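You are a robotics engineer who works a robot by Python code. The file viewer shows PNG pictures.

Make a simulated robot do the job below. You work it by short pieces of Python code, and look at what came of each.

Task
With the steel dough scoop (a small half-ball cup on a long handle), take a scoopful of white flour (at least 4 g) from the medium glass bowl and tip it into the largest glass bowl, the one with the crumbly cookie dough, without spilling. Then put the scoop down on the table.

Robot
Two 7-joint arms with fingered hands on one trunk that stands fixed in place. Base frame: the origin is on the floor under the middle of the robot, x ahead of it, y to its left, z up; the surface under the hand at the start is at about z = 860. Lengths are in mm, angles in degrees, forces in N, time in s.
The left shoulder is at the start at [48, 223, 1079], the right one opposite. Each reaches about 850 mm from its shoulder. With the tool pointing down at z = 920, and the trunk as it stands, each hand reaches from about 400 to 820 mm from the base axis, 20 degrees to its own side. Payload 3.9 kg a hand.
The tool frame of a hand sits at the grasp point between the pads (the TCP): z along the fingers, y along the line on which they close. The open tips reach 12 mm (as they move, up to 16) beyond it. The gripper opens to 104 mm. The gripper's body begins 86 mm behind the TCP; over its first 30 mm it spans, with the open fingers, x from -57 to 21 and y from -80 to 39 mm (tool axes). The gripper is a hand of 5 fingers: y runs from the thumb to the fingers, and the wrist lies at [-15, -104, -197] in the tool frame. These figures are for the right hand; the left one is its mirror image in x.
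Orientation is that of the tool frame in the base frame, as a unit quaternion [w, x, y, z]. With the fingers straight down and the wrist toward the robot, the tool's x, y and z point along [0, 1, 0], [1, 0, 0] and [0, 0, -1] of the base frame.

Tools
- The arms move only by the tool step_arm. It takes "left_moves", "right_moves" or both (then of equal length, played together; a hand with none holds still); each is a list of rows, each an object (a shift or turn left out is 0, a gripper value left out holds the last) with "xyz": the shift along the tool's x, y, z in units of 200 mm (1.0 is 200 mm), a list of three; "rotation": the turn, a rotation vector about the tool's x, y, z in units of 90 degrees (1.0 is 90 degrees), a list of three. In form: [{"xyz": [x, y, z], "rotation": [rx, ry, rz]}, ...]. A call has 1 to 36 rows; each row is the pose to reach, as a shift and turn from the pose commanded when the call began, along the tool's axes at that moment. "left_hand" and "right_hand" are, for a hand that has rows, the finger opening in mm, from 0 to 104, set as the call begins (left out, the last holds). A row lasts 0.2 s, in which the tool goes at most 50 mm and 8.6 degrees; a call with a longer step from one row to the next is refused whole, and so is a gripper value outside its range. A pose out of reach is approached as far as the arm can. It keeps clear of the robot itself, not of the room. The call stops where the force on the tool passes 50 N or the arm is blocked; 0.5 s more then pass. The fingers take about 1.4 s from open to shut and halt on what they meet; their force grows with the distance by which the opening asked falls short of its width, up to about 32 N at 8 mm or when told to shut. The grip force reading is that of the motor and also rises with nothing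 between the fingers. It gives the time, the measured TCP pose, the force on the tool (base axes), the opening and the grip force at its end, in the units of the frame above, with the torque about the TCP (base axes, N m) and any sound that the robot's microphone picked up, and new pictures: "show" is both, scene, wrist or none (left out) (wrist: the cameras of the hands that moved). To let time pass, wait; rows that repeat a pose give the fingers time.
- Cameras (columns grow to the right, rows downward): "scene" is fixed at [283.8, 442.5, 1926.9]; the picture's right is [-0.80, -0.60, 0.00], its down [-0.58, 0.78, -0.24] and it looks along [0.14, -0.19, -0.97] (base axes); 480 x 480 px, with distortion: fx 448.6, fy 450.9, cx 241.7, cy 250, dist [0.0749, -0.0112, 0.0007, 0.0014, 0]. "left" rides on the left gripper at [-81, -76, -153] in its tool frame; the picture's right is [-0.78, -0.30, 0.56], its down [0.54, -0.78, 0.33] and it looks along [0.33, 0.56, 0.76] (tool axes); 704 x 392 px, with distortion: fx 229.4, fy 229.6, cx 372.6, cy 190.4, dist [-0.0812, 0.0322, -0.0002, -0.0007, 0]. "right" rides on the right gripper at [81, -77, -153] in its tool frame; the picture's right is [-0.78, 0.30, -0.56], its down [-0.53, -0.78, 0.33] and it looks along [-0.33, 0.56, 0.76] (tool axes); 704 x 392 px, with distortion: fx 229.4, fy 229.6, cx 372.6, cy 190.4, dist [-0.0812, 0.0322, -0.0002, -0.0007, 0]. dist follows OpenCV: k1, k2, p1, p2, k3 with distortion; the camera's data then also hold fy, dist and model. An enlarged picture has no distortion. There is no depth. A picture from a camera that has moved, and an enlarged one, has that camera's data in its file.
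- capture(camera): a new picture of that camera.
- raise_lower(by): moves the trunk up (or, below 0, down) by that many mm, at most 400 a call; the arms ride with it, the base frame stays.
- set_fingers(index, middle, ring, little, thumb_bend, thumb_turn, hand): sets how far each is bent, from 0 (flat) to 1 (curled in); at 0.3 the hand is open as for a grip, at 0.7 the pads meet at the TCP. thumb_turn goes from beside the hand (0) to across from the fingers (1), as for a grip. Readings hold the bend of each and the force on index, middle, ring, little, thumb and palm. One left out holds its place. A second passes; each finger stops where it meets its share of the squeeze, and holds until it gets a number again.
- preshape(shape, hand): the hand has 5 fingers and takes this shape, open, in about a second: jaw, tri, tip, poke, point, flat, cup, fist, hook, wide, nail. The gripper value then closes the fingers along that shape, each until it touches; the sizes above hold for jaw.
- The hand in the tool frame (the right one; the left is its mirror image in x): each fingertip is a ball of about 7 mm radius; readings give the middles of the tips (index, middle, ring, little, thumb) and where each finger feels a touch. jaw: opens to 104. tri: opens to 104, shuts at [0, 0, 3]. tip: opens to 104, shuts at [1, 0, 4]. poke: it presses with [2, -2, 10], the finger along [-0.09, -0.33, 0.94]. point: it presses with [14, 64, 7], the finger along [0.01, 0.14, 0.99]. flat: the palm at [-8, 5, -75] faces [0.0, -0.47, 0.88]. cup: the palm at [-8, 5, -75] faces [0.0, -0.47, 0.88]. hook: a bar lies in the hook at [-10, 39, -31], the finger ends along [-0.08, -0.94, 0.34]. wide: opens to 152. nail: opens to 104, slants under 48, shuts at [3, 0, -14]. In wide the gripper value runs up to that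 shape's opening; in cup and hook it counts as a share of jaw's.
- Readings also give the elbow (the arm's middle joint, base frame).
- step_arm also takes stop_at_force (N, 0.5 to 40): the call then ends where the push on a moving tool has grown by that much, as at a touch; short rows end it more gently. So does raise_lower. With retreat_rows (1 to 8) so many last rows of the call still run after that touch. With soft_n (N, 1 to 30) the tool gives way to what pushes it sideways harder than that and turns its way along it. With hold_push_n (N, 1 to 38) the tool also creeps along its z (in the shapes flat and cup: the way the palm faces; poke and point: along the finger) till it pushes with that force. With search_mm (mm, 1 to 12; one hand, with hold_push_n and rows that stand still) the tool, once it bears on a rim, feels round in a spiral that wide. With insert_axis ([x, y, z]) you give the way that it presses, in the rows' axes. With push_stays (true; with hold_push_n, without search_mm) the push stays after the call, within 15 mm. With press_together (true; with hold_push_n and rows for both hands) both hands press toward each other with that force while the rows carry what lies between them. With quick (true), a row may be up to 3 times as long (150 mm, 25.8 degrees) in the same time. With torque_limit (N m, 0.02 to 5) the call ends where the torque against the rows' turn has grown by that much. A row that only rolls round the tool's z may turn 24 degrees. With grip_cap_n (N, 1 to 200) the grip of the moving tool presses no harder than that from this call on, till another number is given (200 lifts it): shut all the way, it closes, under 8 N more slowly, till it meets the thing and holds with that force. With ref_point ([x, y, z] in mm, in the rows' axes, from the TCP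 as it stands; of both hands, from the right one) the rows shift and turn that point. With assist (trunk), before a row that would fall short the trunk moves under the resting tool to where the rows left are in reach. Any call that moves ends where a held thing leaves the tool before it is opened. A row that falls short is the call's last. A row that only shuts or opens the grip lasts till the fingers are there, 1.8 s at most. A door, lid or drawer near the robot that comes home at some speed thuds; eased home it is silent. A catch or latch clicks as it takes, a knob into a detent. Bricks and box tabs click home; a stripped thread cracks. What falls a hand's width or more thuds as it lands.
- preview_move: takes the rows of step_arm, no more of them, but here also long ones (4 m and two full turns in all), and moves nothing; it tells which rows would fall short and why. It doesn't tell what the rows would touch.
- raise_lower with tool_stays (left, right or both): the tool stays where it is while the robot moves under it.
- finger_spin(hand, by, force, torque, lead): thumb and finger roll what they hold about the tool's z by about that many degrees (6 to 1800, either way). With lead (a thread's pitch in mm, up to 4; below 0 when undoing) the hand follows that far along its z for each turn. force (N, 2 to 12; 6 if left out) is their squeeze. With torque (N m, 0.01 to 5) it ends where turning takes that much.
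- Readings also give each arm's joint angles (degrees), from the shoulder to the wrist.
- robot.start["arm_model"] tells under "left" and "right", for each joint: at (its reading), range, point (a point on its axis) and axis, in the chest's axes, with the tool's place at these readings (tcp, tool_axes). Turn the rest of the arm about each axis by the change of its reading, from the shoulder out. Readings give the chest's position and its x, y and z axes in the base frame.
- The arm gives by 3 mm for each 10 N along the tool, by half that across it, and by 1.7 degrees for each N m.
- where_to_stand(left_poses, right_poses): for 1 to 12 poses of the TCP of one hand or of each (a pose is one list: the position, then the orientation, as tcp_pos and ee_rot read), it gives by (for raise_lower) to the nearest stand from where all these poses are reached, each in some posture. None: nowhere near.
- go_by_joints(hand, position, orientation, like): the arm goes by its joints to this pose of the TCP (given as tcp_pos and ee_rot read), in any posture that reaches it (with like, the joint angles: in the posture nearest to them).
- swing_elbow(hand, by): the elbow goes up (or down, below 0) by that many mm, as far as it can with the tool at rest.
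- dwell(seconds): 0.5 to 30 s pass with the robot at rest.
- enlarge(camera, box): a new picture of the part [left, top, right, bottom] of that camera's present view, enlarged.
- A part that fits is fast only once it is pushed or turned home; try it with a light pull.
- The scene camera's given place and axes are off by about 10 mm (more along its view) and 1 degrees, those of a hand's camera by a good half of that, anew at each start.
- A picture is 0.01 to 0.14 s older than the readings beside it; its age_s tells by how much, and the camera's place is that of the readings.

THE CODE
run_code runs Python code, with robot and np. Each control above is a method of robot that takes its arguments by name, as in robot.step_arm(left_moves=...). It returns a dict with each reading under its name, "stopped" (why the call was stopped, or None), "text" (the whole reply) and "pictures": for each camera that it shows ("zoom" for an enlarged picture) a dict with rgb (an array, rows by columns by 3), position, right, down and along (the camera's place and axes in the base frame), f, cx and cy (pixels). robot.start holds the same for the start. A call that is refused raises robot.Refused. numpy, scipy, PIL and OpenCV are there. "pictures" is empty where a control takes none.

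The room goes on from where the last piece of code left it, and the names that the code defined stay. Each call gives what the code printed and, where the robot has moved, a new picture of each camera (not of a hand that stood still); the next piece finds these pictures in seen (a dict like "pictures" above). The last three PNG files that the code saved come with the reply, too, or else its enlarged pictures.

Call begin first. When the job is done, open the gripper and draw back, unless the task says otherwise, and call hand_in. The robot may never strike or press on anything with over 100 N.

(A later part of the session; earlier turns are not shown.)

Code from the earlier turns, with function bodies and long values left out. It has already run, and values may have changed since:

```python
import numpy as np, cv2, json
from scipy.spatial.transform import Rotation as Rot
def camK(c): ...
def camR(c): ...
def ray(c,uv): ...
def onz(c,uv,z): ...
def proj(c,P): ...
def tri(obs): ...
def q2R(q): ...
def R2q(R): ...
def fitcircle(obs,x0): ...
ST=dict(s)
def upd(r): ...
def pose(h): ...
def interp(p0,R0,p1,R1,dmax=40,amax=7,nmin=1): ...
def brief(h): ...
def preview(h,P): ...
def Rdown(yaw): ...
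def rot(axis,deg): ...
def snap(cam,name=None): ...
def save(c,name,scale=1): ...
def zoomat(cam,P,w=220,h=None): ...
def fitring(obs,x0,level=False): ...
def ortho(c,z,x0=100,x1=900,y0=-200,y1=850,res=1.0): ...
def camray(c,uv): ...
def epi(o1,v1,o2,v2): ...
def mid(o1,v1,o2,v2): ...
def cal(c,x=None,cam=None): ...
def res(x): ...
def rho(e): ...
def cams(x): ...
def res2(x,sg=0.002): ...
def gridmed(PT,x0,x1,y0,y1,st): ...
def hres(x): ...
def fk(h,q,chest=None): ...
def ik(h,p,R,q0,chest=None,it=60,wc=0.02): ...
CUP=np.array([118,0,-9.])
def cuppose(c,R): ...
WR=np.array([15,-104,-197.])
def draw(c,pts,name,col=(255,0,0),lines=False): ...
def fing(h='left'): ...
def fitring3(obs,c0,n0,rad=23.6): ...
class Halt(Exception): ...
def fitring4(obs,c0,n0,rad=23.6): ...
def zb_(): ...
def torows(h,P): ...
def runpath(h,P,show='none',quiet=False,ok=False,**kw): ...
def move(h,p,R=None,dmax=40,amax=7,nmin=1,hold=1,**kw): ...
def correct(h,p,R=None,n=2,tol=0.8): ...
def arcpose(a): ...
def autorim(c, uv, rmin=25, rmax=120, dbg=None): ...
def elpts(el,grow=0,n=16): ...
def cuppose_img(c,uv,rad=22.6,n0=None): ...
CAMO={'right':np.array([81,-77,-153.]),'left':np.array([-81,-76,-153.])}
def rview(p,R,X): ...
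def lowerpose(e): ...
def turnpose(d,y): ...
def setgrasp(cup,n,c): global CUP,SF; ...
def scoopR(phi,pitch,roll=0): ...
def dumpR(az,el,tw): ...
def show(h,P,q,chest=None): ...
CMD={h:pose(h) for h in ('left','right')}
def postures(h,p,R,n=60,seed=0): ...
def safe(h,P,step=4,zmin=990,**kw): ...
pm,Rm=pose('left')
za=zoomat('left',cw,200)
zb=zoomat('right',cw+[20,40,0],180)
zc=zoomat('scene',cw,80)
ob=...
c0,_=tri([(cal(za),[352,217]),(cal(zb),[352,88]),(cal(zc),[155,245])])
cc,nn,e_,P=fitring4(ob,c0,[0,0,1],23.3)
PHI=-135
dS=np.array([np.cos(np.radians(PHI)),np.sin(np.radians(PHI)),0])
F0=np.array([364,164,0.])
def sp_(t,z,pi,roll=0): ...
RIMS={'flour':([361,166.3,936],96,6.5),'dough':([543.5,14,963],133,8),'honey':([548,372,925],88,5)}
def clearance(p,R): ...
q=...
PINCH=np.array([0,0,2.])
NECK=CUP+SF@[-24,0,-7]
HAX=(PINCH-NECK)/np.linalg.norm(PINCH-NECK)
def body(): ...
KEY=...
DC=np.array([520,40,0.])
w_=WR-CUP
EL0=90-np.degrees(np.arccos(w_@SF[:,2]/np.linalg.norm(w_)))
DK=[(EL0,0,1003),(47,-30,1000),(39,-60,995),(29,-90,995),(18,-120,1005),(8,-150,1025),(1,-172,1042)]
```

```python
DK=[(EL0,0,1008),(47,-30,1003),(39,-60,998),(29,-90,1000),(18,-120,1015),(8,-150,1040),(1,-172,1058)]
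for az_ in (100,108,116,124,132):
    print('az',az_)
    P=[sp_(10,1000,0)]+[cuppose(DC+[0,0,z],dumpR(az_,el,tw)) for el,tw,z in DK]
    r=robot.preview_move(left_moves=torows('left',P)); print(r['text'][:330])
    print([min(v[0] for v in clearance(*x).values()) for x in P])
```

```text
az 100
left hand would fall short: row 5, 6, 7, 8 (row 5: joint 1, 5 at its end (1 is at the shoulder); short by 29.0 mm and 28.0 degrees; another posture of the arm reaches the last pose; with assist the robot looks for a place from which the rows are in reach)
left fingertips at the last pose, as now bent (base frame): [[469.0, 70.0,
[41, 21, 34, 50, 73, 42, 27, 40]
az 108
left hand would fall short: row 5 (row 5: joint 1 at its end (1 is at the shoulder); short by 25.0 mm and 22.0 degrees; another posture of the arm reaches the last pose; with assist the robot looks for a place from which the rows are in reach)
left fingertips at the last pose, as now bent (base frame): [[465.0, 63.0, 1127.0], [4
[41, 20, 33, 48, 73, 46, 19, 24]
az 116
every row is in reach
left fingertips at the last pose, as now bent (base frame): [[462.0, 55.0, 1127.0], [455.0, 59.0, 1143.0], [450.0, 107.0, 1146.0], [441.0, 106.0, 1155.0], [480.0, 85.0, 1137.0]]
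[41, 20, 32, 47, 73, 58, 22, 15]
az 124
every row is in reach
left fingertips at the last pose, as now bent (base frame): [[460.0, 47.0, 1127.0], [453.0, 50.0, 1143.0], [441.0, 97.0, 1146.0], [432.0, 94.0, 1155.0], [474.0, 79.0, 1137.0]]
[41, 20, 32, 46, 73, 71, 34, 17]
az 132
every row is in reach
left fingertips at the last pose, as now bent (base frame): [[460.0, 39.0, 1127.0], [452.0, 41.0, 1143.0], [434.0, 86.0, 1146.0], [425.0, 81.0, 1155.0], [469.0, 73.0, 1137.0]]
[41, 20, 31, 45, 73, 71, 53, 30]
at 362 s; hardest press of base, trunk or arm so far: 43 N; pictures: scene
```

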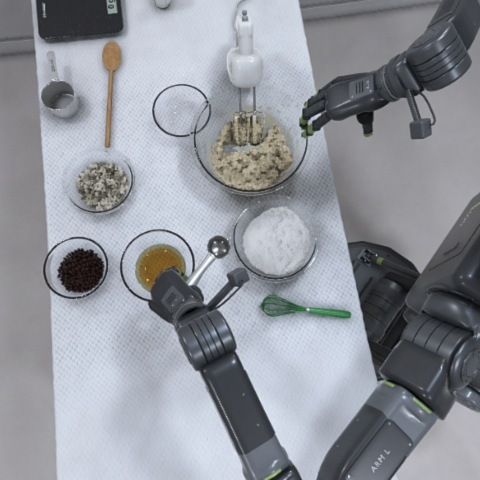

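```python
move('right',[360,-130,1130],Rdown(25),hold=1)
AZ=132
def cpath(keys,fn,dmax=12,amax=4):
    # interpolate in key space so that the cup, not the TCP, follows straight lines
    P=[]
    for a_,b_ in zip(keys[:-1],keys[1:]):
        a_=np.array(a_,float);b_=np.array(b_,float); pa,Ra=fn(*a_); pb,Rb=fn(*b_)
        n=max(1,int(np.ceil(max(np.linalg.norm(pa+Ra@CUP-pb-Rb@CUP),np.linalg.norm(pa-pb)*0.7)/dmax)),int(np.ceil(np.degrees(Rot.from_matrix(Ra.T@Rb).magnitude())/amax)))
        P+=[fn(*(a_+(b_-a_)*t)) for t in np.arange(1,n+1)/n]
    return P
def cupmove(pose1,dmax=15,amax=4):
    p0,R0=CMD['left']; p1,R1=pose1
    return [cuppose(c_,R_) for c_,R_ in interp(p0+R0@CUP,R0,p1+R1@CUP,R1,dmax,amax)]
def dp_(el,tw,z): return cuppose(DC+[0,0,z],dumpR(AZ,el,tw))
def cupnow():
    p,R=pose('left'); n_=R@SF[:,2]; print('   cup',p+R@CUP,'tilt %.0f'%np.degrees(np.arccos(n_[2])),'ff',ST['left_finger forces'],'elb',ST['left_elbow'],'j',ST['left_joint angles'])
i0=zb_()
safe('left',cupmove(sp_(10,1030,0),dmax=25,amax=6),step=6); cupnow()
DKd=[(el,tw,z+25) for el,tw,z in DK]
safe('left',cupmove(dp_(*DKd[0]),dmax=25,amax=6),step=6); cupnow()
P=cpath(DKd[:4],dp_,amax=5)
for i in range(0,len(P),4):
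    runpath('left',P[i:i+4],quiet=True); print(ST['time_s'],np.round(np.linalg.norm(pose('left')[0]-CMD['left'][0]),1),end=''); cupnow()
```

```text
right t 365.1 p [ 359.  -129.7 1129.6] q [-0.001, 0.537, 0.843, 0.002] F [0.1, -0.3, -0.9] T [0.02, -0.02, 0.0] w 97.2 g 0.1 j [97.2, 50.5, -59.6, 131.8, -95.6, 92.5, -124.6] elb [240.6, -463.3, 1202.8] stopped None
left t 368.3 p [ 426.6  224.9 1034.5] q [-0.051, 0.91, 0.394, -0.116] F [-0.6, 0.3, -1.1] T [0.01, -0.03, 0.01] w 21.1 g 13.3 j [-50.2, 121.5, 54.9, 107.7, 117.7, -56.6, -1.5] elb [172.8, 495.6, 1275.5] stopped None
   cup [ 357.3  154.7 1033.5] tilt 0 ff [6.6, 6.0, 2.2, 0.0, 11.4, 0.1] elb [172.8, 495.6, 1275.5] j [-50.2, 121.5, 54.9, 107.7, 117.7, -56.6, -1.5]
left t 371.4 p [ 491.5  132.5 1035.6] q [0.014, 0.576, 0.808, -0.124] F [0.4, 0.5, -0.9] T [0.03, 0.02, 0.02] w 21.1 g 13.3 j [-49.6, 145.2, 54.2, 108.5, 88.8, -59.6, 93.2] elb [248.3, 394.9, 1334.1] stopped None
   cup [ 521.3   38.4 1034. ] tilt 0 ff [6.5, 6.0, 2.4, 0.0, 11.3, 0.0] elb [248.3, 394.9, 1334.1] j [-49.6, 145.2, 54.2, 108.5, 88.8, -59.6, 93.2]
373.4 2.6   cup [ 518.    38.9 1031. ] tilt 11 ff [6.2, 6.0, 2.3, 0.0, 11.4, 0.0] elb [240.6, 406.2, 1331.0] j [-49.8, 143.5, 53.1, 111.1, 75.7, -53.6, 86.5]
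374.5 2.8   cup [ 517.3   39.2 1028.2] tilt 23 ff [6.3, 5.9, 2.3, 0.1, 11.4, 0.0] elb [239.4, 414.2, 1324.4] j [-50.0, 141.5, 51.4, 113.9, 60.3, -46.8, 82.7]
375.8 1.9   cup [ 517.9   39.2 1025.6] tilt 36 ff [6.1, 5.9, 2.2, 0.0, 11.5, 0.0] elb [237.7, 429.9, 1308.6] j [-52.4, 138.4, 51.4, 116.5, 40.9, -41.5, 81.8]
376.9 1.9   cup [ 518.8   38.5 1024.4] tilt 49 ff [6.0, 5.8, 2.1, 0.0, 11.5, 0.0] elb [236.2, 445.3, 1287.9] j [-56.4, 134.8, 53.6, 118.9, 20.5, -38.7, 80.7]
378.1 1.6   cup [ 518.7   38.9 1026.6] tilt 64 ff [6.0, 6.0, 1.9, 0.0, 11.6, 0.1] elb [227.0, 453.2, 1275.0] j [-58.4, 132.5, 51.8, 121.1, -5.8, -37.0, 86.6]
378.8 1.5   cup [ 518.7   38.9 1025.3] tilt 67 ff [6.1, 5.9, 1.9, 0.1, 11.8, 0.1] elb [228.9, 453.1, 1274.4] j [-57.7, 132.5, 50.0, 121.9, -12.7, -37.7, 89.1]
at 379 s; hardest press of base, trunk or arm so far: 43 N; pictures: scene, right, left, 422_zoom.png
```

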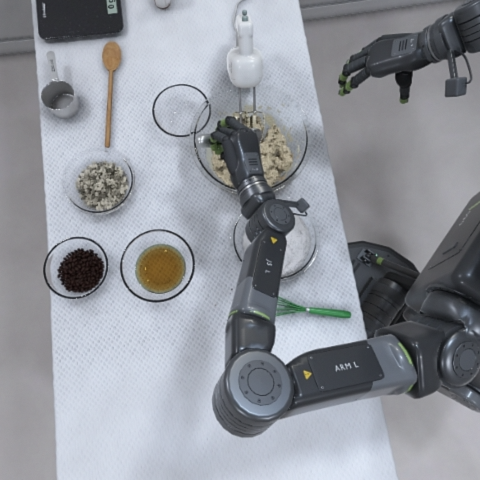

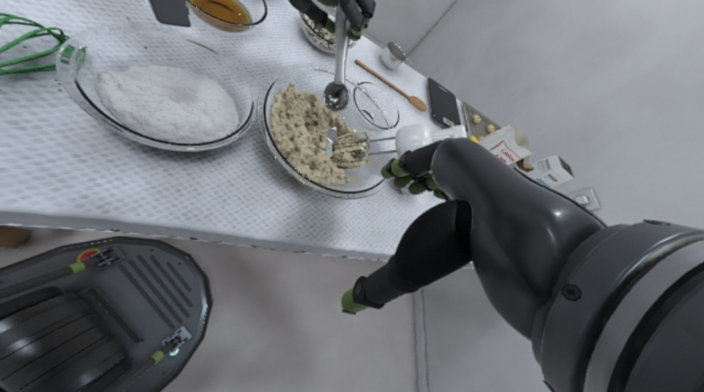

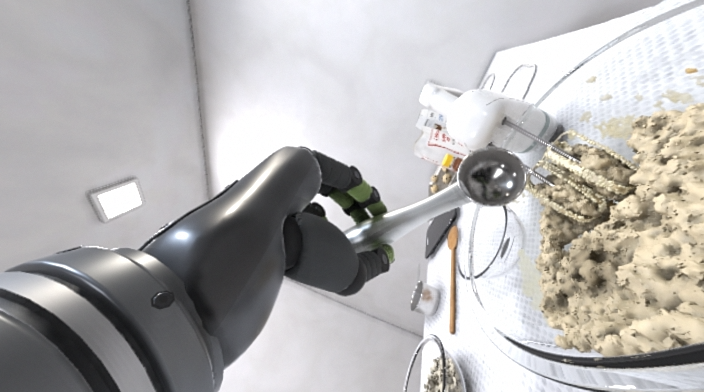

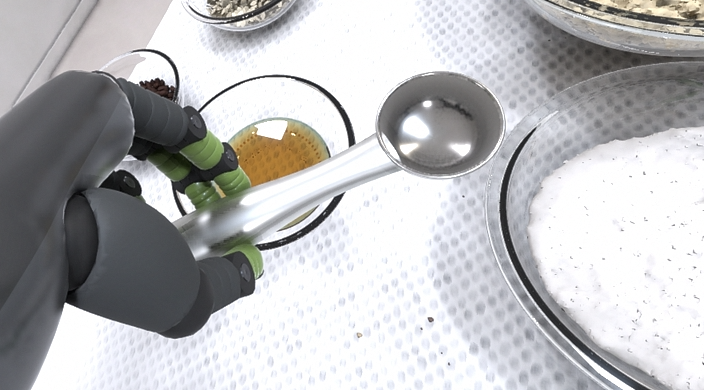

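```python
P=cpath(DKd[3:],dp_,amax=5)
for i in range(0,len(P),4):
    runpath('left',P[i:i+4],quiet=True); print(ST['time_s'],np.round(np.linalg.norm(pose('left')[0]-CMD['left'][0]),1),end=''); cupnow()
i1=zb_(); save(i1,'a')
pm,Rm=pose('left'); zr_=zoomat('right',[470,110,1020],340); save(zr_,'b')
```

```text
382.1 2.2   cup [ 518.4   39.  1035.2] tilt 82 ff [6.3, 5.9, 1.7, 0.0, 11.9, 0.1] elb [224.4, 462.2, 1273.3] j [-59.0, 131.1, 47.5, 123.0, -37.0, -39.7, 93.0]
383.4 1.5   cup [ 518.9   39.1 1043.6] tilt 96 ff [6.4, 5.9, 1.6, 0.0, 11.9, 0.1] elb [225.3, 461.4, 1264.7] j [-59.0, 130.9, 43.6, 124.3, -56.5, -45.6, 91.9]
384.9 1.6   cup [ 518.9   38.9 1058.9] tilt 108 ff [6.0, 5.8, 0.0, 0.0, 11.9, 0.0] elb [223.2, 458.6, 1277.1] j [-56.4, 132.4, 38.3, 124.7, -70.8, -51.2, 87.4]
386.2 1.3   cup [ 518.5   39.8 1072.7] tilt 120 ff [6.2, 6.2, 0.0, 0.0, 11.3, 0.0] elb [233.0, 455.2, 1273.3] j [-57.2, 132.9, 36.5, 124.7, -82.1, -54.9, 76.9]
387.3 3.0   cup [ 517.7   37.8 1083.5] tilt 126 ff [6.3, 6.2, 0.0, 0.0, 11.2, 0.0] elb [237.8, 445.9, 1276.7] j [-58.0, 134.4, 34.7, 124.3, -88.3, -57.5, 66.4]
at 388 s; hardest press of base, trunk or arm so far: 43 N; pictures: scene, left, a.png, b.png
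```

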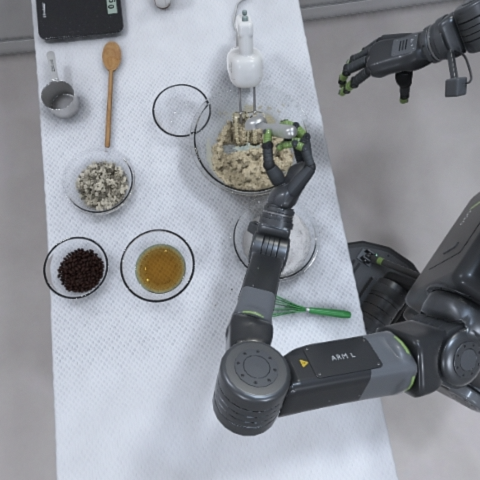

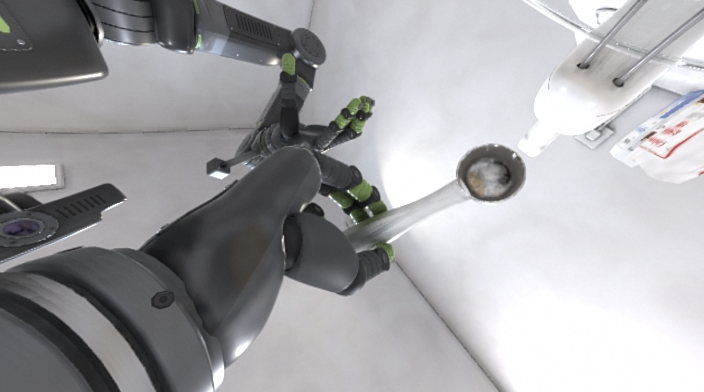

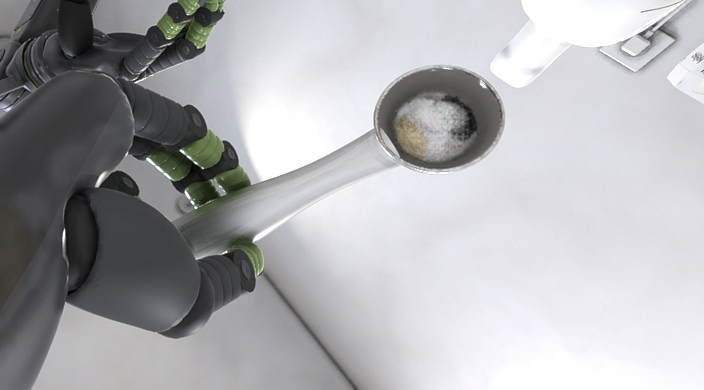

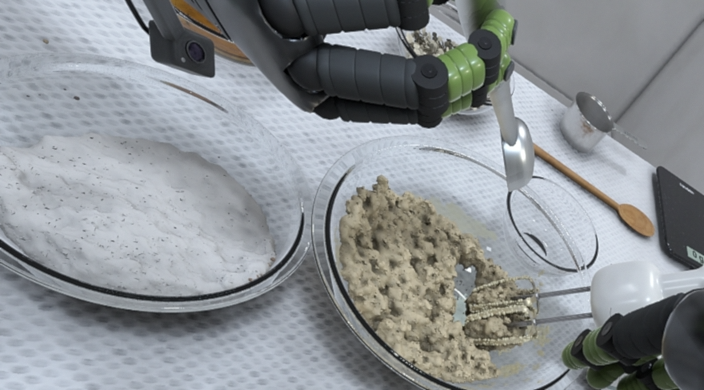

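```python
print(cal(dict(robot.capture(camera='left')['pictures']['left'],cam='left'))['position'])
P=cpath(DKd[::-1],dp_,amax=6)
safe('left',P,step=12); cupnow()
safe('left',cupmove(sp_(-35,1020,15),dmax=25,amax=6),step=8); cupnow(); fing()
i1=zb_(); save(i1,'a')
move('right',[375,-40,1110],Rdown(33),hold=3)
pm,Rm=pose('left'); zr_=zoomat('right',[370,170,950],300); save(zr_,'b')
```

```text
[ 408.2  178.4 1024.2]
left t 398.0 p [ 490.8  133.9 1037.5] q [0.013, 0.579, 0.806, -0.123] F [0.2, 0.8, -1.5] T [0.0, 0.05, 0.02] w 21.0 g 12.9 j [-49.0, 145.3, 53.9, 108.4, 89.1, -59.5, 92.6] elb [248.8, 396.0, 1335.0] stopped None
   cup [ 519.9   39.6 1035.7] tilt 0 ff [5.9, 5.9, 2.9, 0.0, 11.0, 0.1] elb [248.8, 396.0, 1335.0] j [-49.0, 145.3, 53.9, 108.4, 89.1, -59.5, 92.6]
left t 401.6 p [ 455.8  255.7 1047.9] q [-0.1, 0.908, 0.406, 0.005] F [0.1, -0.7, -0.7] T [0.03, -0.06, -0.02] w 21.1 g 13.1 j [-47.5, 121.5, 56.2, 109.3, 102.9, -58.8, 2.5] elb [169.7, 492.8, 1281.5] stopped None
   cup [ 389.   188.1 1021.3] tilt 15 ff [6.0, 5.9, 2.9, 0.0, 11.1, 0.1] elb [169.7, 492.8, 1281.5] j [-47.5, 121.5, 56.2, 109.3, 102.9, -58.8, 2.5]
[6.0, 5.9, 2.9, 0.0, 11.1, 0.1] [[-9.6, 17.7, 3.9], [7.7, 18.8, 4.7], [24.6, -14.9, -26.7], [35.0, -8.0, -26.5], [-2.0, -16.4, 2.3]] [[-9.9, 13.4, 3.8], [7.6, 16.3, 1.8], [28.6, 2.0, -19.0], None, [-1.2, -11.2, 0.8]] [0.61, 0.61, 0.83, 0.79, 0.61, 1.0]
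right t 403.7 p [ 375.   -40.2 1110. ] q [-0.003, 0.478, 0.878, 0.001] F [0.4, -0.2, -0.7] T [0.0, 0.01, -0.01] w 97.2 g 0.0 j [96.7, 34.5, -64.8, 125.4, -102.4, 90.3, -123.6] elb [298.1, -394.7, 1198.4] stopped None
at 404 s; hardest press of base, trunk or arm so far: 43 N; pictures: scene, right, left, a.png, b.png
```

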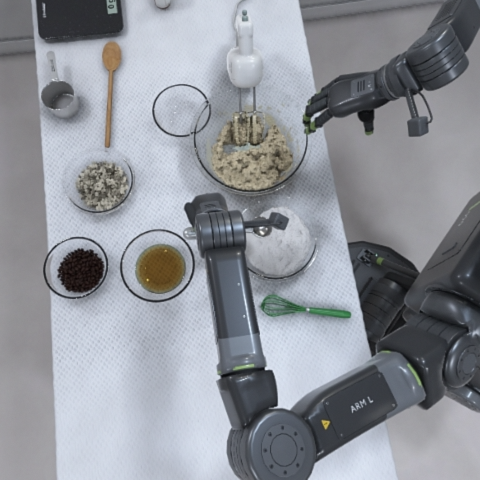

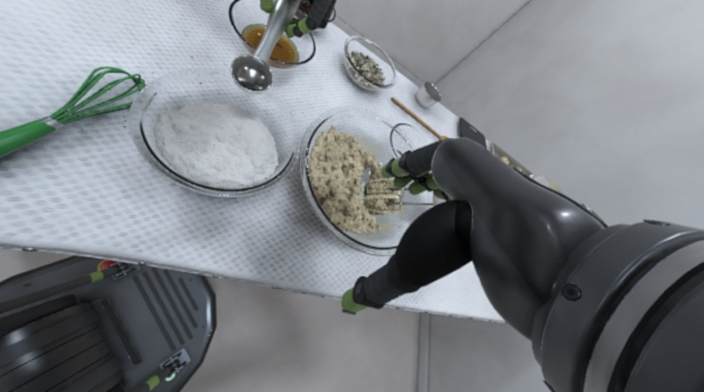

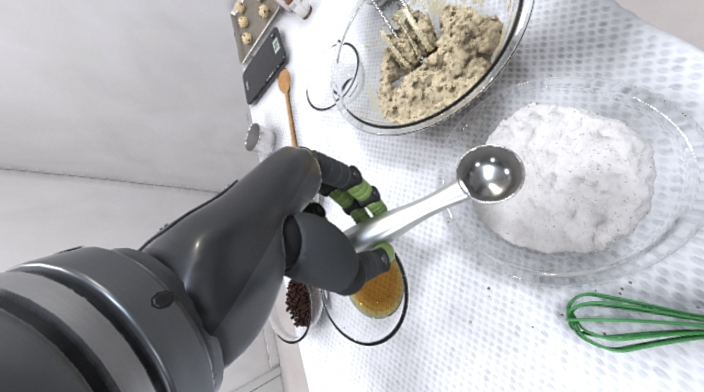

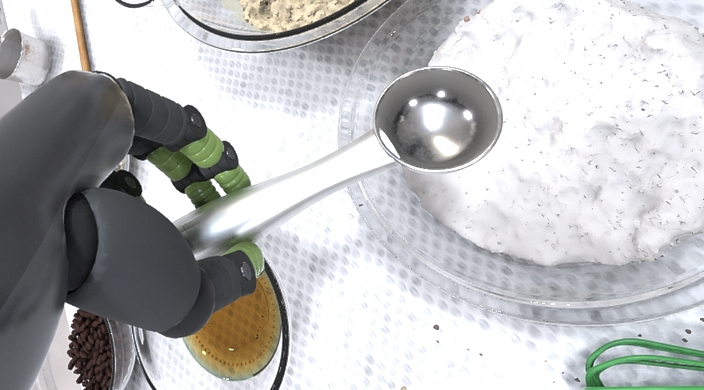

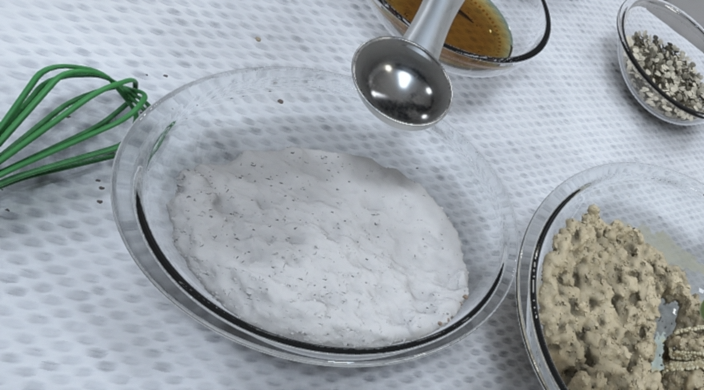

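```python
ob=[(cal(i1),[[373,117],[438,66],[502,120],[438,173],[392,81],[484,82],[483,158],[392,156]]),(cal(zr_),[[351,70],[390,36],[452,95],[415,128],[363,46],[433,53],[443,118],[370,107]])]
cc,nn,e_,P=fitring4(ob,pm+Rm@CUP,Rm@SF[:,2],23.7); print(cc,round(e_,2),'tool',Rm.T@(cc-pm),np.round(Rm.T@nn,3).tolist())
safe('left',cupmove(sp_(-35,975,45),dmax=12,amax=5),step=8); cupnow()
P=cpath([(-35,975,45),(-35,960,50),(-34,938,50)],sp_,dmax=6)
runpath('left',P+[P[-1]]*2,stop_at_force=3); cupnow()
upd(robot.dwell(seconds=1.5)); print(ST['left_mean force'])
i1=zb_(); save(i1,'a'); zr_=zoomat('right',[370,170,930],260); save(zr_,'b')
```

```text
[ 390.   184.9 1022.4] 0.51 tool [-98.9   1.9  16.4] [-0.232, -0.16, -0.959]
left t 407.6 p [ 434.8  236.7 1047.1] q [-0.187, 0.858, 0.41, 0.247] F [0.1, -0.2, -0.6] T [0.02, 0.02, -0.01] w 21.0 g 12.9 j [-43.3, 128.6, 52.0, 132.9, 62.0, -66.7, 36.0] elb [185.5, 467.7, 1317.0] stopped None
   cup [386.6 187.4 976.4] tilt 45 ff [6.0, 5.9, 2.6, 0.0, 11.1, 0.0] elb [185.5, 467.7, 1317.0] j [-43.3, 128.6, 52.0, 132.9, 62.0, -66.7, 36.0]
left t 409.9 p [ 429.9  232.6 1013.6] q [-0.201, 0.844, 0.406, 0.288] F [0.1, 0.1, -0.6] T [0.02, 0.0, 0.01] w 21.0 g 12.9 j [-48.5, 132.7, 49.2, 136.8, 49.3, -70.7, 46.1] elb [210.5, 452.2, 1305.6] stopped None
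   cup [386.3 188.3 936.9] tilt 50 ff [6.0, 5.8, 2.5, 0.0, 11.1, 0.1] elb [210.5, 452.2, 1305.6] j [-48.5, 132.7, 49.2, 136.8, 49.3, -70.7, 46.1]
[-0.02, -0.09, -0.89]
at 412 s; hardest press of base, trunk or arm so far: 43 N; pictures: scene, left, a.png, b.png
```

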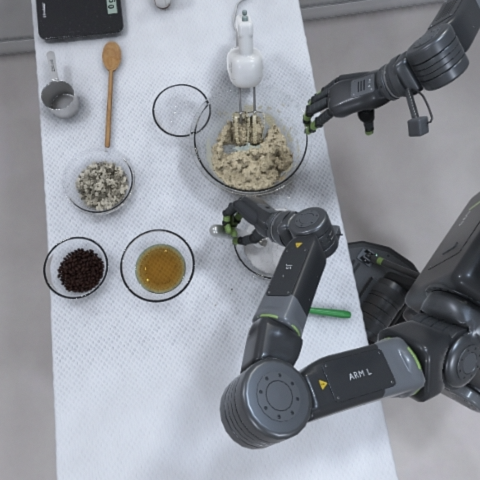

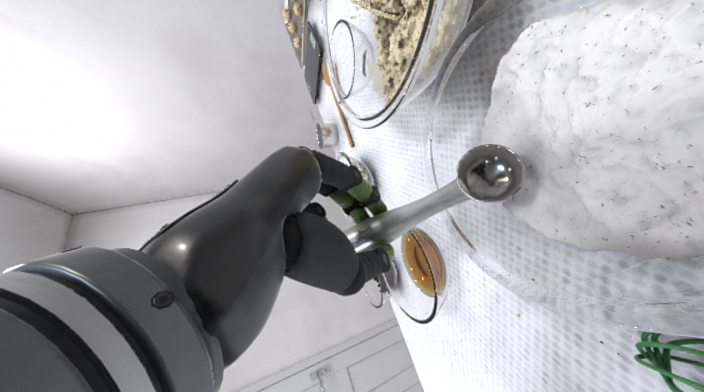

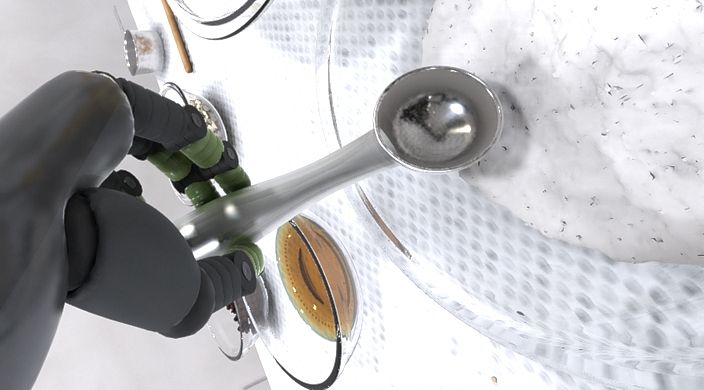

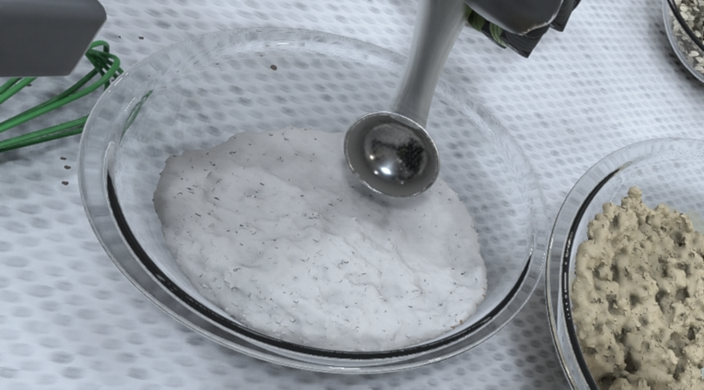

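```python
setgrasp([-98,1,17.2],[-0.19,-0.17,-0.967],[-98,1,22])
def look2(tg=[365,165,925],w=230):
    global i1,zr_
    i1=zb_(); save(i1,'a'); zr_=zoomat('right',tg,w); save(zr_,'b')
P=cupmove(sp_(-33,934,50),dmax=4,amax=2)+cpath([(-33,934,50),(-24,913,50)],sp_,dmax=3)
runpath('left',P+[P[-1]],stop_at_force=2.5,ok=True); cupnow()
upd(robot.dwell(seconds=1)); print(ST['left_mean force']); fing()
look2()
```

```text
left t 416.1 p [427.5 226.6 990.5] q [-0.196, 0.852, 0.397, 0.279] F [-0.3, -0.1, -0.1] T [-0.01, -0.03, -0.03] w 21.0 g 12.6 j [-51.7, 133.1, 47.9, 137.1, 45.6, -69.4, 48.1] elb [220.0, 448.7, 1297.1] stopped None
   cup [381.9 180.  915.3] tilt 50 ff [6.0, 5.8, 2.3, 0.0, 11.1, 0.0] elb [220.0, 448.7, 1297.1] j [-51.7, 133.1, 47.9, 137.1, 45.6, -69.4, 48.1]
[0.17, -0.14, -1.07]
[6.1, 5.8, 2.2, 0.1, 11.1, 0.1] [[-9.6, 17.7, 3.9], [7.7, 18.8, 4.7], [24.6, -14.9, -26.7], [35.0, -8.0, -26.5], [-2.0, -16.4, 2.3]] [[-10.6, 14.3, 3.6], [7.9, 14.5, 1.6], [30.9, 2.7, -19.2], None, [-2.1, -12.4, 1.2]] [0.61, 0.61, 0.83, 0.79, 0.61, 1.0]
at 418 s; hardest press of base, trunk or arm so far: 43 N; pictures: scene, left, a.png, b.png
```

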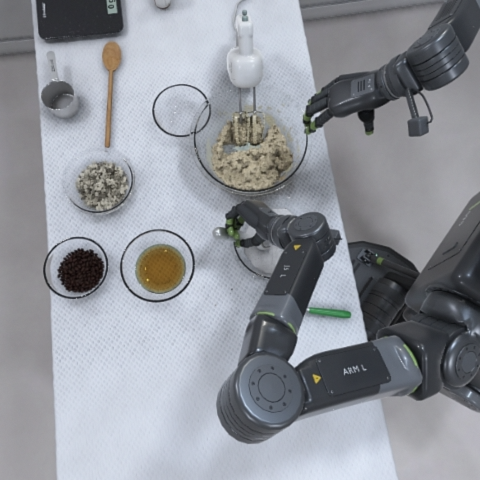

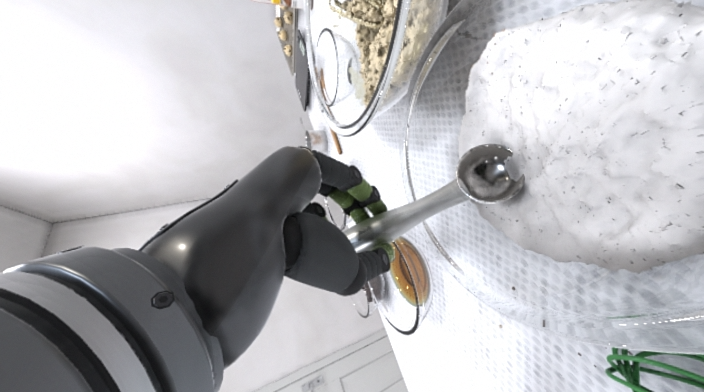

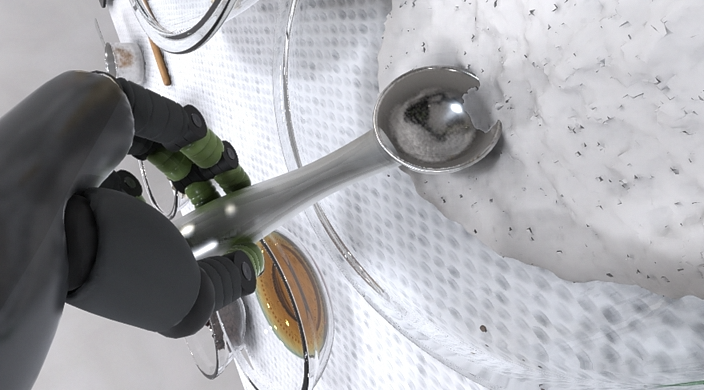

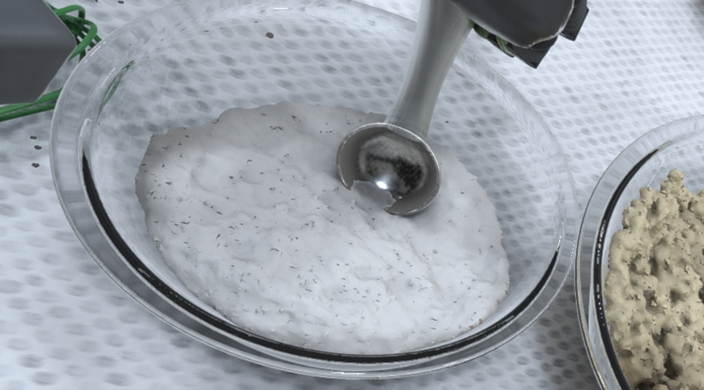

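```python
P=cpath([(-24,913,50),(-12,903,49),(8,903,43)],sp_,dmax=3,amax=2)
runpath('left',P+[P[-1]],stop_at_force=2.5,ok=True); cupnow()
upd(robot.dwell(seconds=1)); print(ST['left_mean force']); fing()
look2(); print(clearance(*pose('left')))
```

```text
left t 423.7 p [410.4 210.3 970.5] q [-0.176, 0.87, 0.402, 0.225] F [0.7, 0.6, -0.1] T [0.05, -0.07, -0.01] w 21.1 g 14.1 j [-55.2, 132.5, 49.8, 137.3, 47.9, -66.7, 49.9] elb [224.1, 454.4, 1288.4] stopped None
   cup [359.1 157.3 903.8] tilt 43 ff [5.7, 6.4, 5.0, 0.0, 10.7, 0.0] elb [224.1, 454.4, 1288.4] j [-55.2, 132.5, 49.8, 137.3, 47.9, -66.7, 49.9]
[1.08, 0.81, -0.4]
[5.8, 6.4, 5.0, 0.0, 10.6, 0.1] [[-9.6, 17.7, 3.9], [7.7, 18.8, 4.7], [24.1, -14.4, -27.4], [36.3, -8.1, -26.4], [-2.0, -16.4, 2.3]] [[-9.7, 14.1, 4.3], [8.1, 15.3, 2.2], [30.1, 4.2, -20.1], None, [-0.3, -11.7, 1.1]] [0.61, 0.61, 0.83, 0.79, 0.61, 1.0]
{'flour': (20, 'tip'), 'dough': (50, 'hand'), 'honey': (102, 'handle')}
at 425 s; hardest press of base, trunk or arm so far: 43 N; pictures: scene, left, a.png, b.png
```

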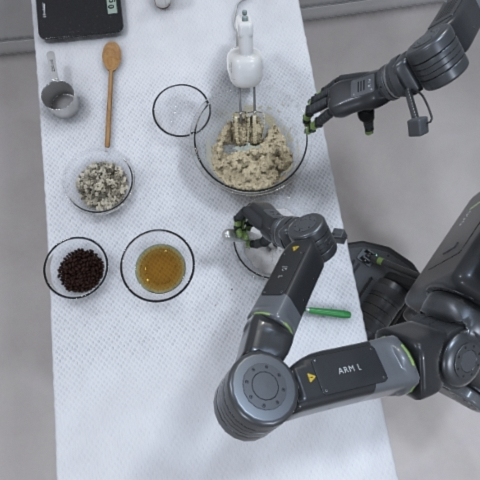

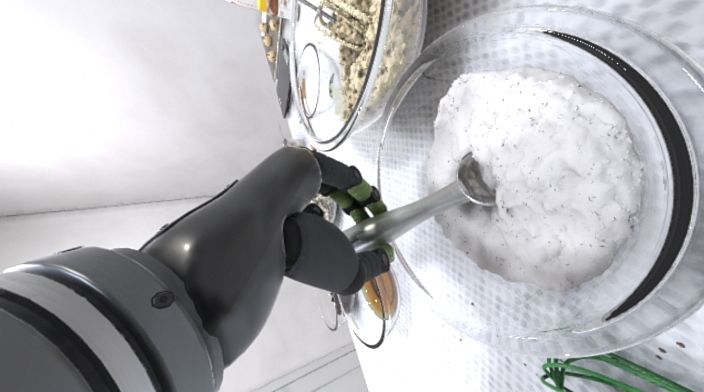

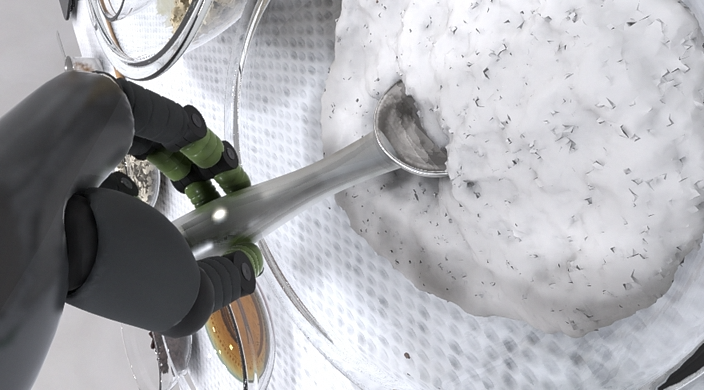

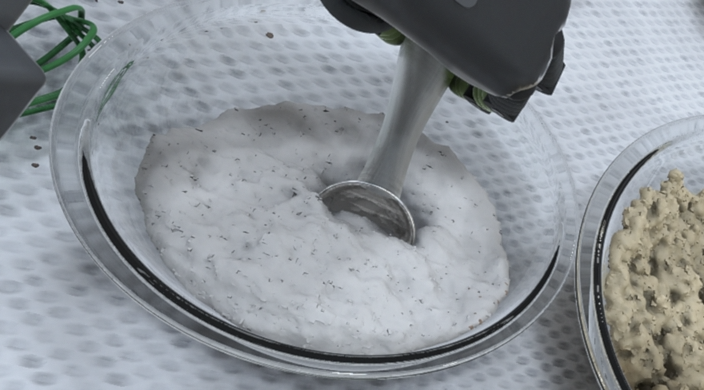

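```python
P=cpath([(8,903,43),(16,907,36),(20,918,29)],sp_,dmax=2.5,amax=1.5)
runpath('left',P+[P[-1]],stop_at_force=2.5,ok=True); cupnow(); print(clearance(*pose('left')))
upd(robot.dwell(seconds=0.5)); print(ST['left_mean force']); fing()
look2()
```

```text
left t 430.1 p [410.8 211.2 965.4] q [-0.133, 0.9, 0.4, 0.112] F [-0.8, 0.6, -1.6] T [0.02, -0.04, -0.01] w 21.1 g 13.9 j [-49.9, 127.9, 45.7, 130.6, 65.3, -51.3, 38.0] elb [199.3, 472.9, 1292.3] stopped None
   cup [349.  148.6 918.9] tilt 29 ff [5.8, 6.5, 4.5, 0.0, 10.5, 0.0] elb [199.3, 472.9, 1292.3] j [-49.9, 127.9, 45.7, 130.6, 65.3, -51.3, 38.0]
{'flour': (14, 'tip'), 'dough': (50, 'hand'), 'honey': (85, 'handle')}
[0.91, 0.09, -1.42]
[5.6, 6.5, 4.6, 0.1, 10.4, 0.1] [[-9.6, 17.7, 3.9], [7.7, 18.8, 4.7], [24.1, -14.4, -27.4], [36.3, -8.1, -26.4], [-2.0, -16.4, 2.3]] [[-8.6, 13.6, 3.6], [7.8, 15.7, 2.7], [30.1, 3.8, -18.7], None, [-1.2, -12.6, 1.1]] [0.61, 0.61, 0.83, 0.79, 0.61, 1.0]
at 431 s; hardest press of base, trunk or arm so far: 43 N; pictures: scene, left, a.png, b.png
```

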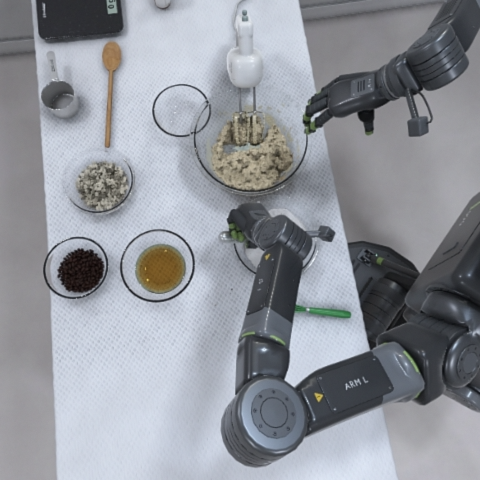

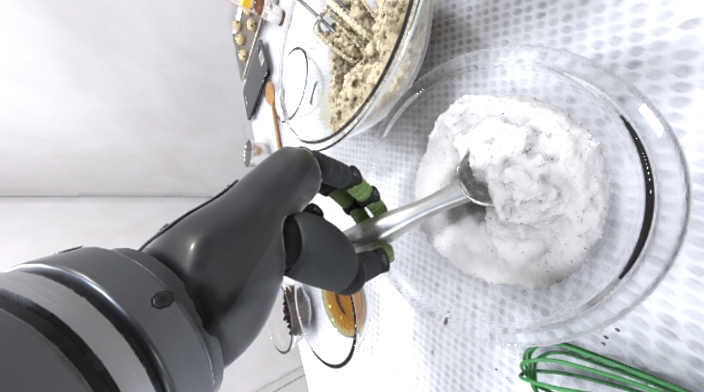

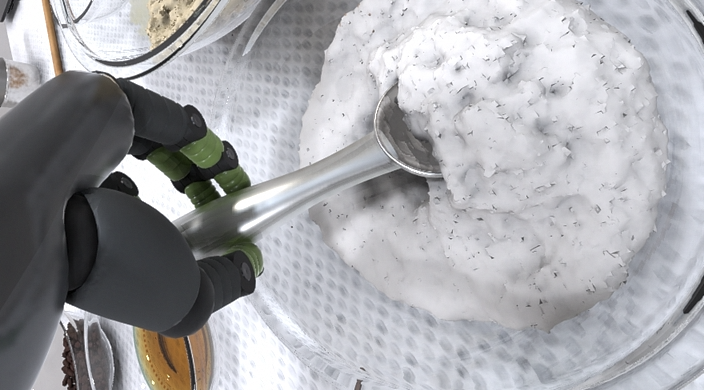

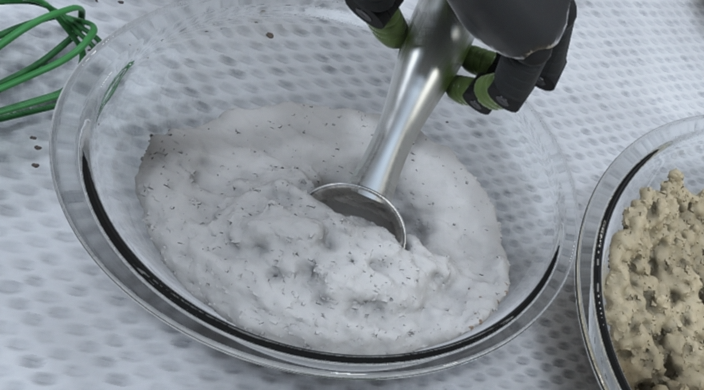

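```python
P=cpath([(20,918,29),(17,936,22),(8,954,13),(2,966,5)],sp_,dmax=2.5,amax=1.5)
print(min(clearance(*x)['flour'][0] for x in P))
runpath('left',P+[P[-1]],stop_at_force=2.5,ok=True); cupnow(); print(clearance(*pose('left')))
upd(robot.dwell(seconds=1)); print(ST['left_mean force']); fing()
look2([365,165,945])
```

```text
13
left t 438.6 p [431.4 230.5 973.9] q [-0.059, 0.916, 0.389, -0.082] F [-0.4, 0.2, -0.4] T [-0.01, -0.04, -0.02] w 21.0 g 13.4 j [-52.7, 122.1, 47.8, 110.7, 109.9, -46.3, -1.3] elb [185.2, 493.2, 1265.9] stopped None
   cup [361.7 159.8 967.1] tilt 5 ff [6.0, 6.8, 4.1, 0.1, 11.0, 0.0] elb [185.2, 493.2, 1265.9] j [-52.7, 122.1, 47.8, 110.7, 109.9, -46.3, -1.3]
{'flour': (15, 'tip'), 'dough': (61, 'hand'), 'honey': (52, 'handle')}
[0.26, -0.18, -0.85]
[5.9, 6.6, 3.8, 0.0, 11.1, 0.0] [[-10.4, 19.2, 4.5], [7.7, 18.8, 4.7], [24.1, -14.4, -27.4], [36.3, -8.1, -26.4], [-2.0, -16.4, 2.3]] [[-8.3, 13.9, 5.4], [8.1, 15.2, 1.9], [29.5, 5.1, -20.9], None, [-1.6, -11.4, 0.7]] [0.61, 0.6, 0.83, 0.79, 0.61, 1.0]
at 440 s; hardest press of base, trunk or arm so far: 43 N; pictures: scene, left, a.png, b.png
```

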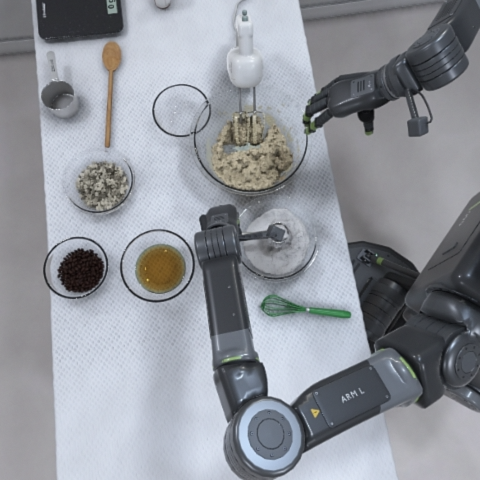

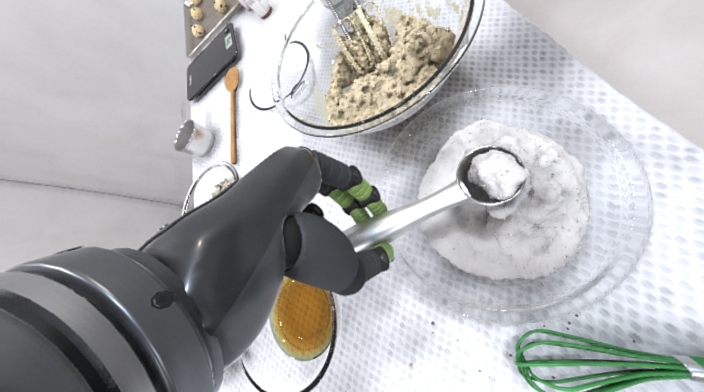

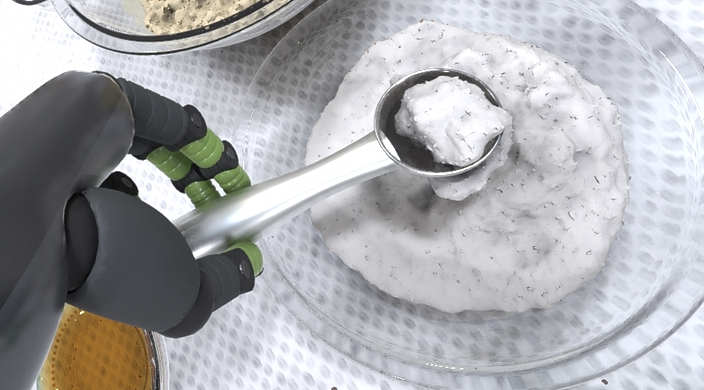

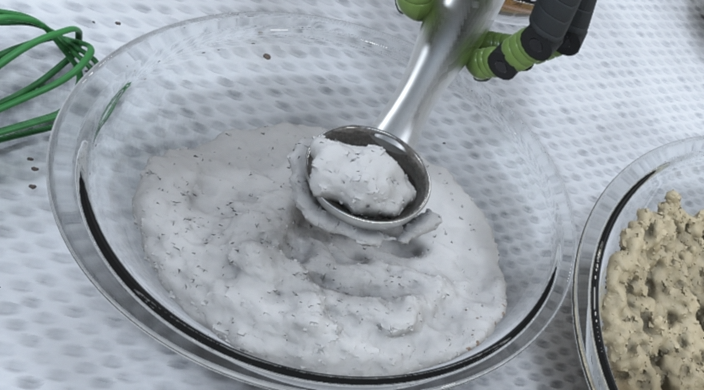

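```python
pm,Rm=pose('left'); cw=pm+Rm@CUP
za=zoomat('left',cw,150); zb=zoomat('right',cw,125); zc=zoomat('scene',cw,80)
save(za,'a');save(zb,'b');save(zc,'c')
```

```text
at 442 s; hardest press of base, trunk or arm so far: 43 N; pictures: a.png, b.png, c.png
```

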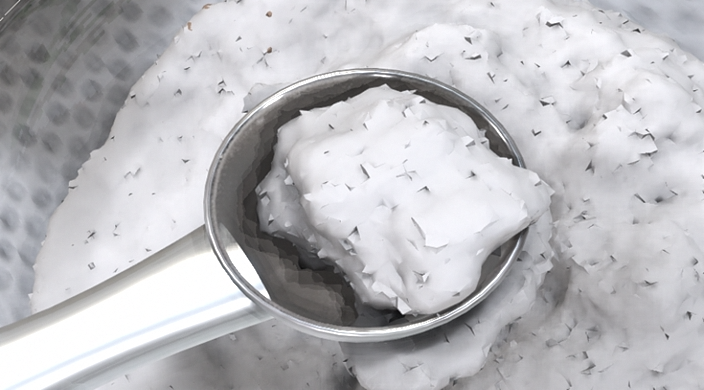

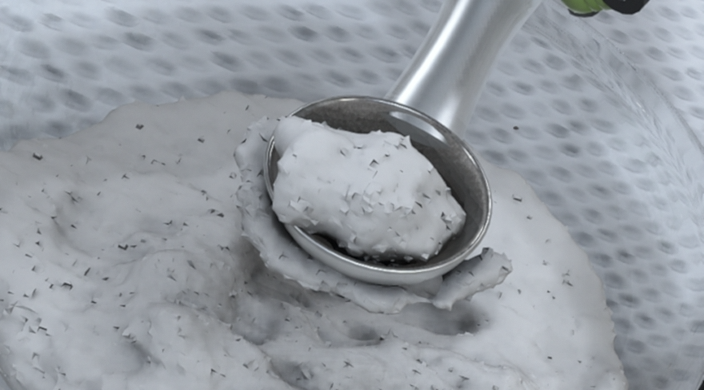

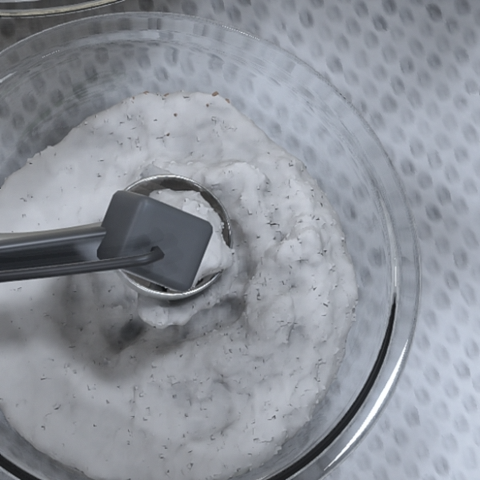

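```python
P=cpath([(2,966,5),(0,985,0)],sp_,dmax=3,amax=1.5)
runpath('left',P+[P[-1]]); cupnow()
pm,Rm=pose('left'); cw=pm+Rm@CUP
for pr,Rr in [([370,-60,1010],Rdown(55)@rot([1,0,0],-45)),([370,-40,1020],Rdown(60)@rot([1,0,0],-55)),([380,-50,1030],Rdown(55)@rot([1,0,0],-60))]:
    pr=np.array(pr,float); q,e1,e2,pts=ik('right',pr,Rr,ST['right_joint angles'])
    print(pr,'cam',pr+Rr@CAMO['right'],rview(pr,Rr,cw),q.round(),round(e1+e2),pts[3],pts[5],'thumb',pr+Rr@[0,-60,3],'fing',pr+Rr@[-11,60,4])
look2([362,165,965])
```

```text
left t 446.0 p [432.3 233.3 983.8] q [-0.043, 0.914, 0.383, -0.123] F [-0.2, -0.3, -1.0] T [0.04, -0.03, 0.03] w 21.0 g 13.6 j [-52.1, 122.3, 47.3, 106.3, 120.2, -48.7, -8.8] elb [182.1, 491.4, 1269.2] stopped None
   cup [362.3 162.6 985.8] tilt 0 ff [6.0, 6.7, 4.0, 0.1, 11.1, 0.0] elb [182.1, 491.4, 1269.2] j [-52.1, 122.3, 47.3, 106.3, 120.2, -48.7, -8.8]
[ 370.  -60. 1010.] cam [ 210.4 -146.8 1063.7] [260.7 134.6 311.4] [  39.   65.  -54.  140. -154.   18. -140.] 0 [ 124.6 -513.4 1051.7] [ 259.9 -243.3 1075.6] thumb [346.9 -93.  965.5] fing [ 405.   -29.2 1049.6]
[ 370.  -40. 1020.] cam [ 215.1 -146.3 1044.7] [260.2 170.9 311.7] [  32.   60.  -51.  135. -153.    6. -147.] 0 [ 120.8 -500.5 1021.4] [ 272.2 -239.3 1047.6] thumb [354.  -67.7 969.1] fing [ 398.4  -12.9 1066.9]
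[ 380.  -50. 1030.] cam [ 215.6 -143.6 1039.8] [226.4 175.1 290.3] [  19.   55.  -37.  136. -155.    6. -151.] 0 [  93.6 -485.6  983.7] [ 264.3 -241.3 1038.2] thumb [364.3 -72.4 976.5] fing [ 408.2  -28.9 1080. ]
at 447 s; hardest press of base, trunk or arm so far: 43 N; pictures: scene, left, a.png, b.png
```

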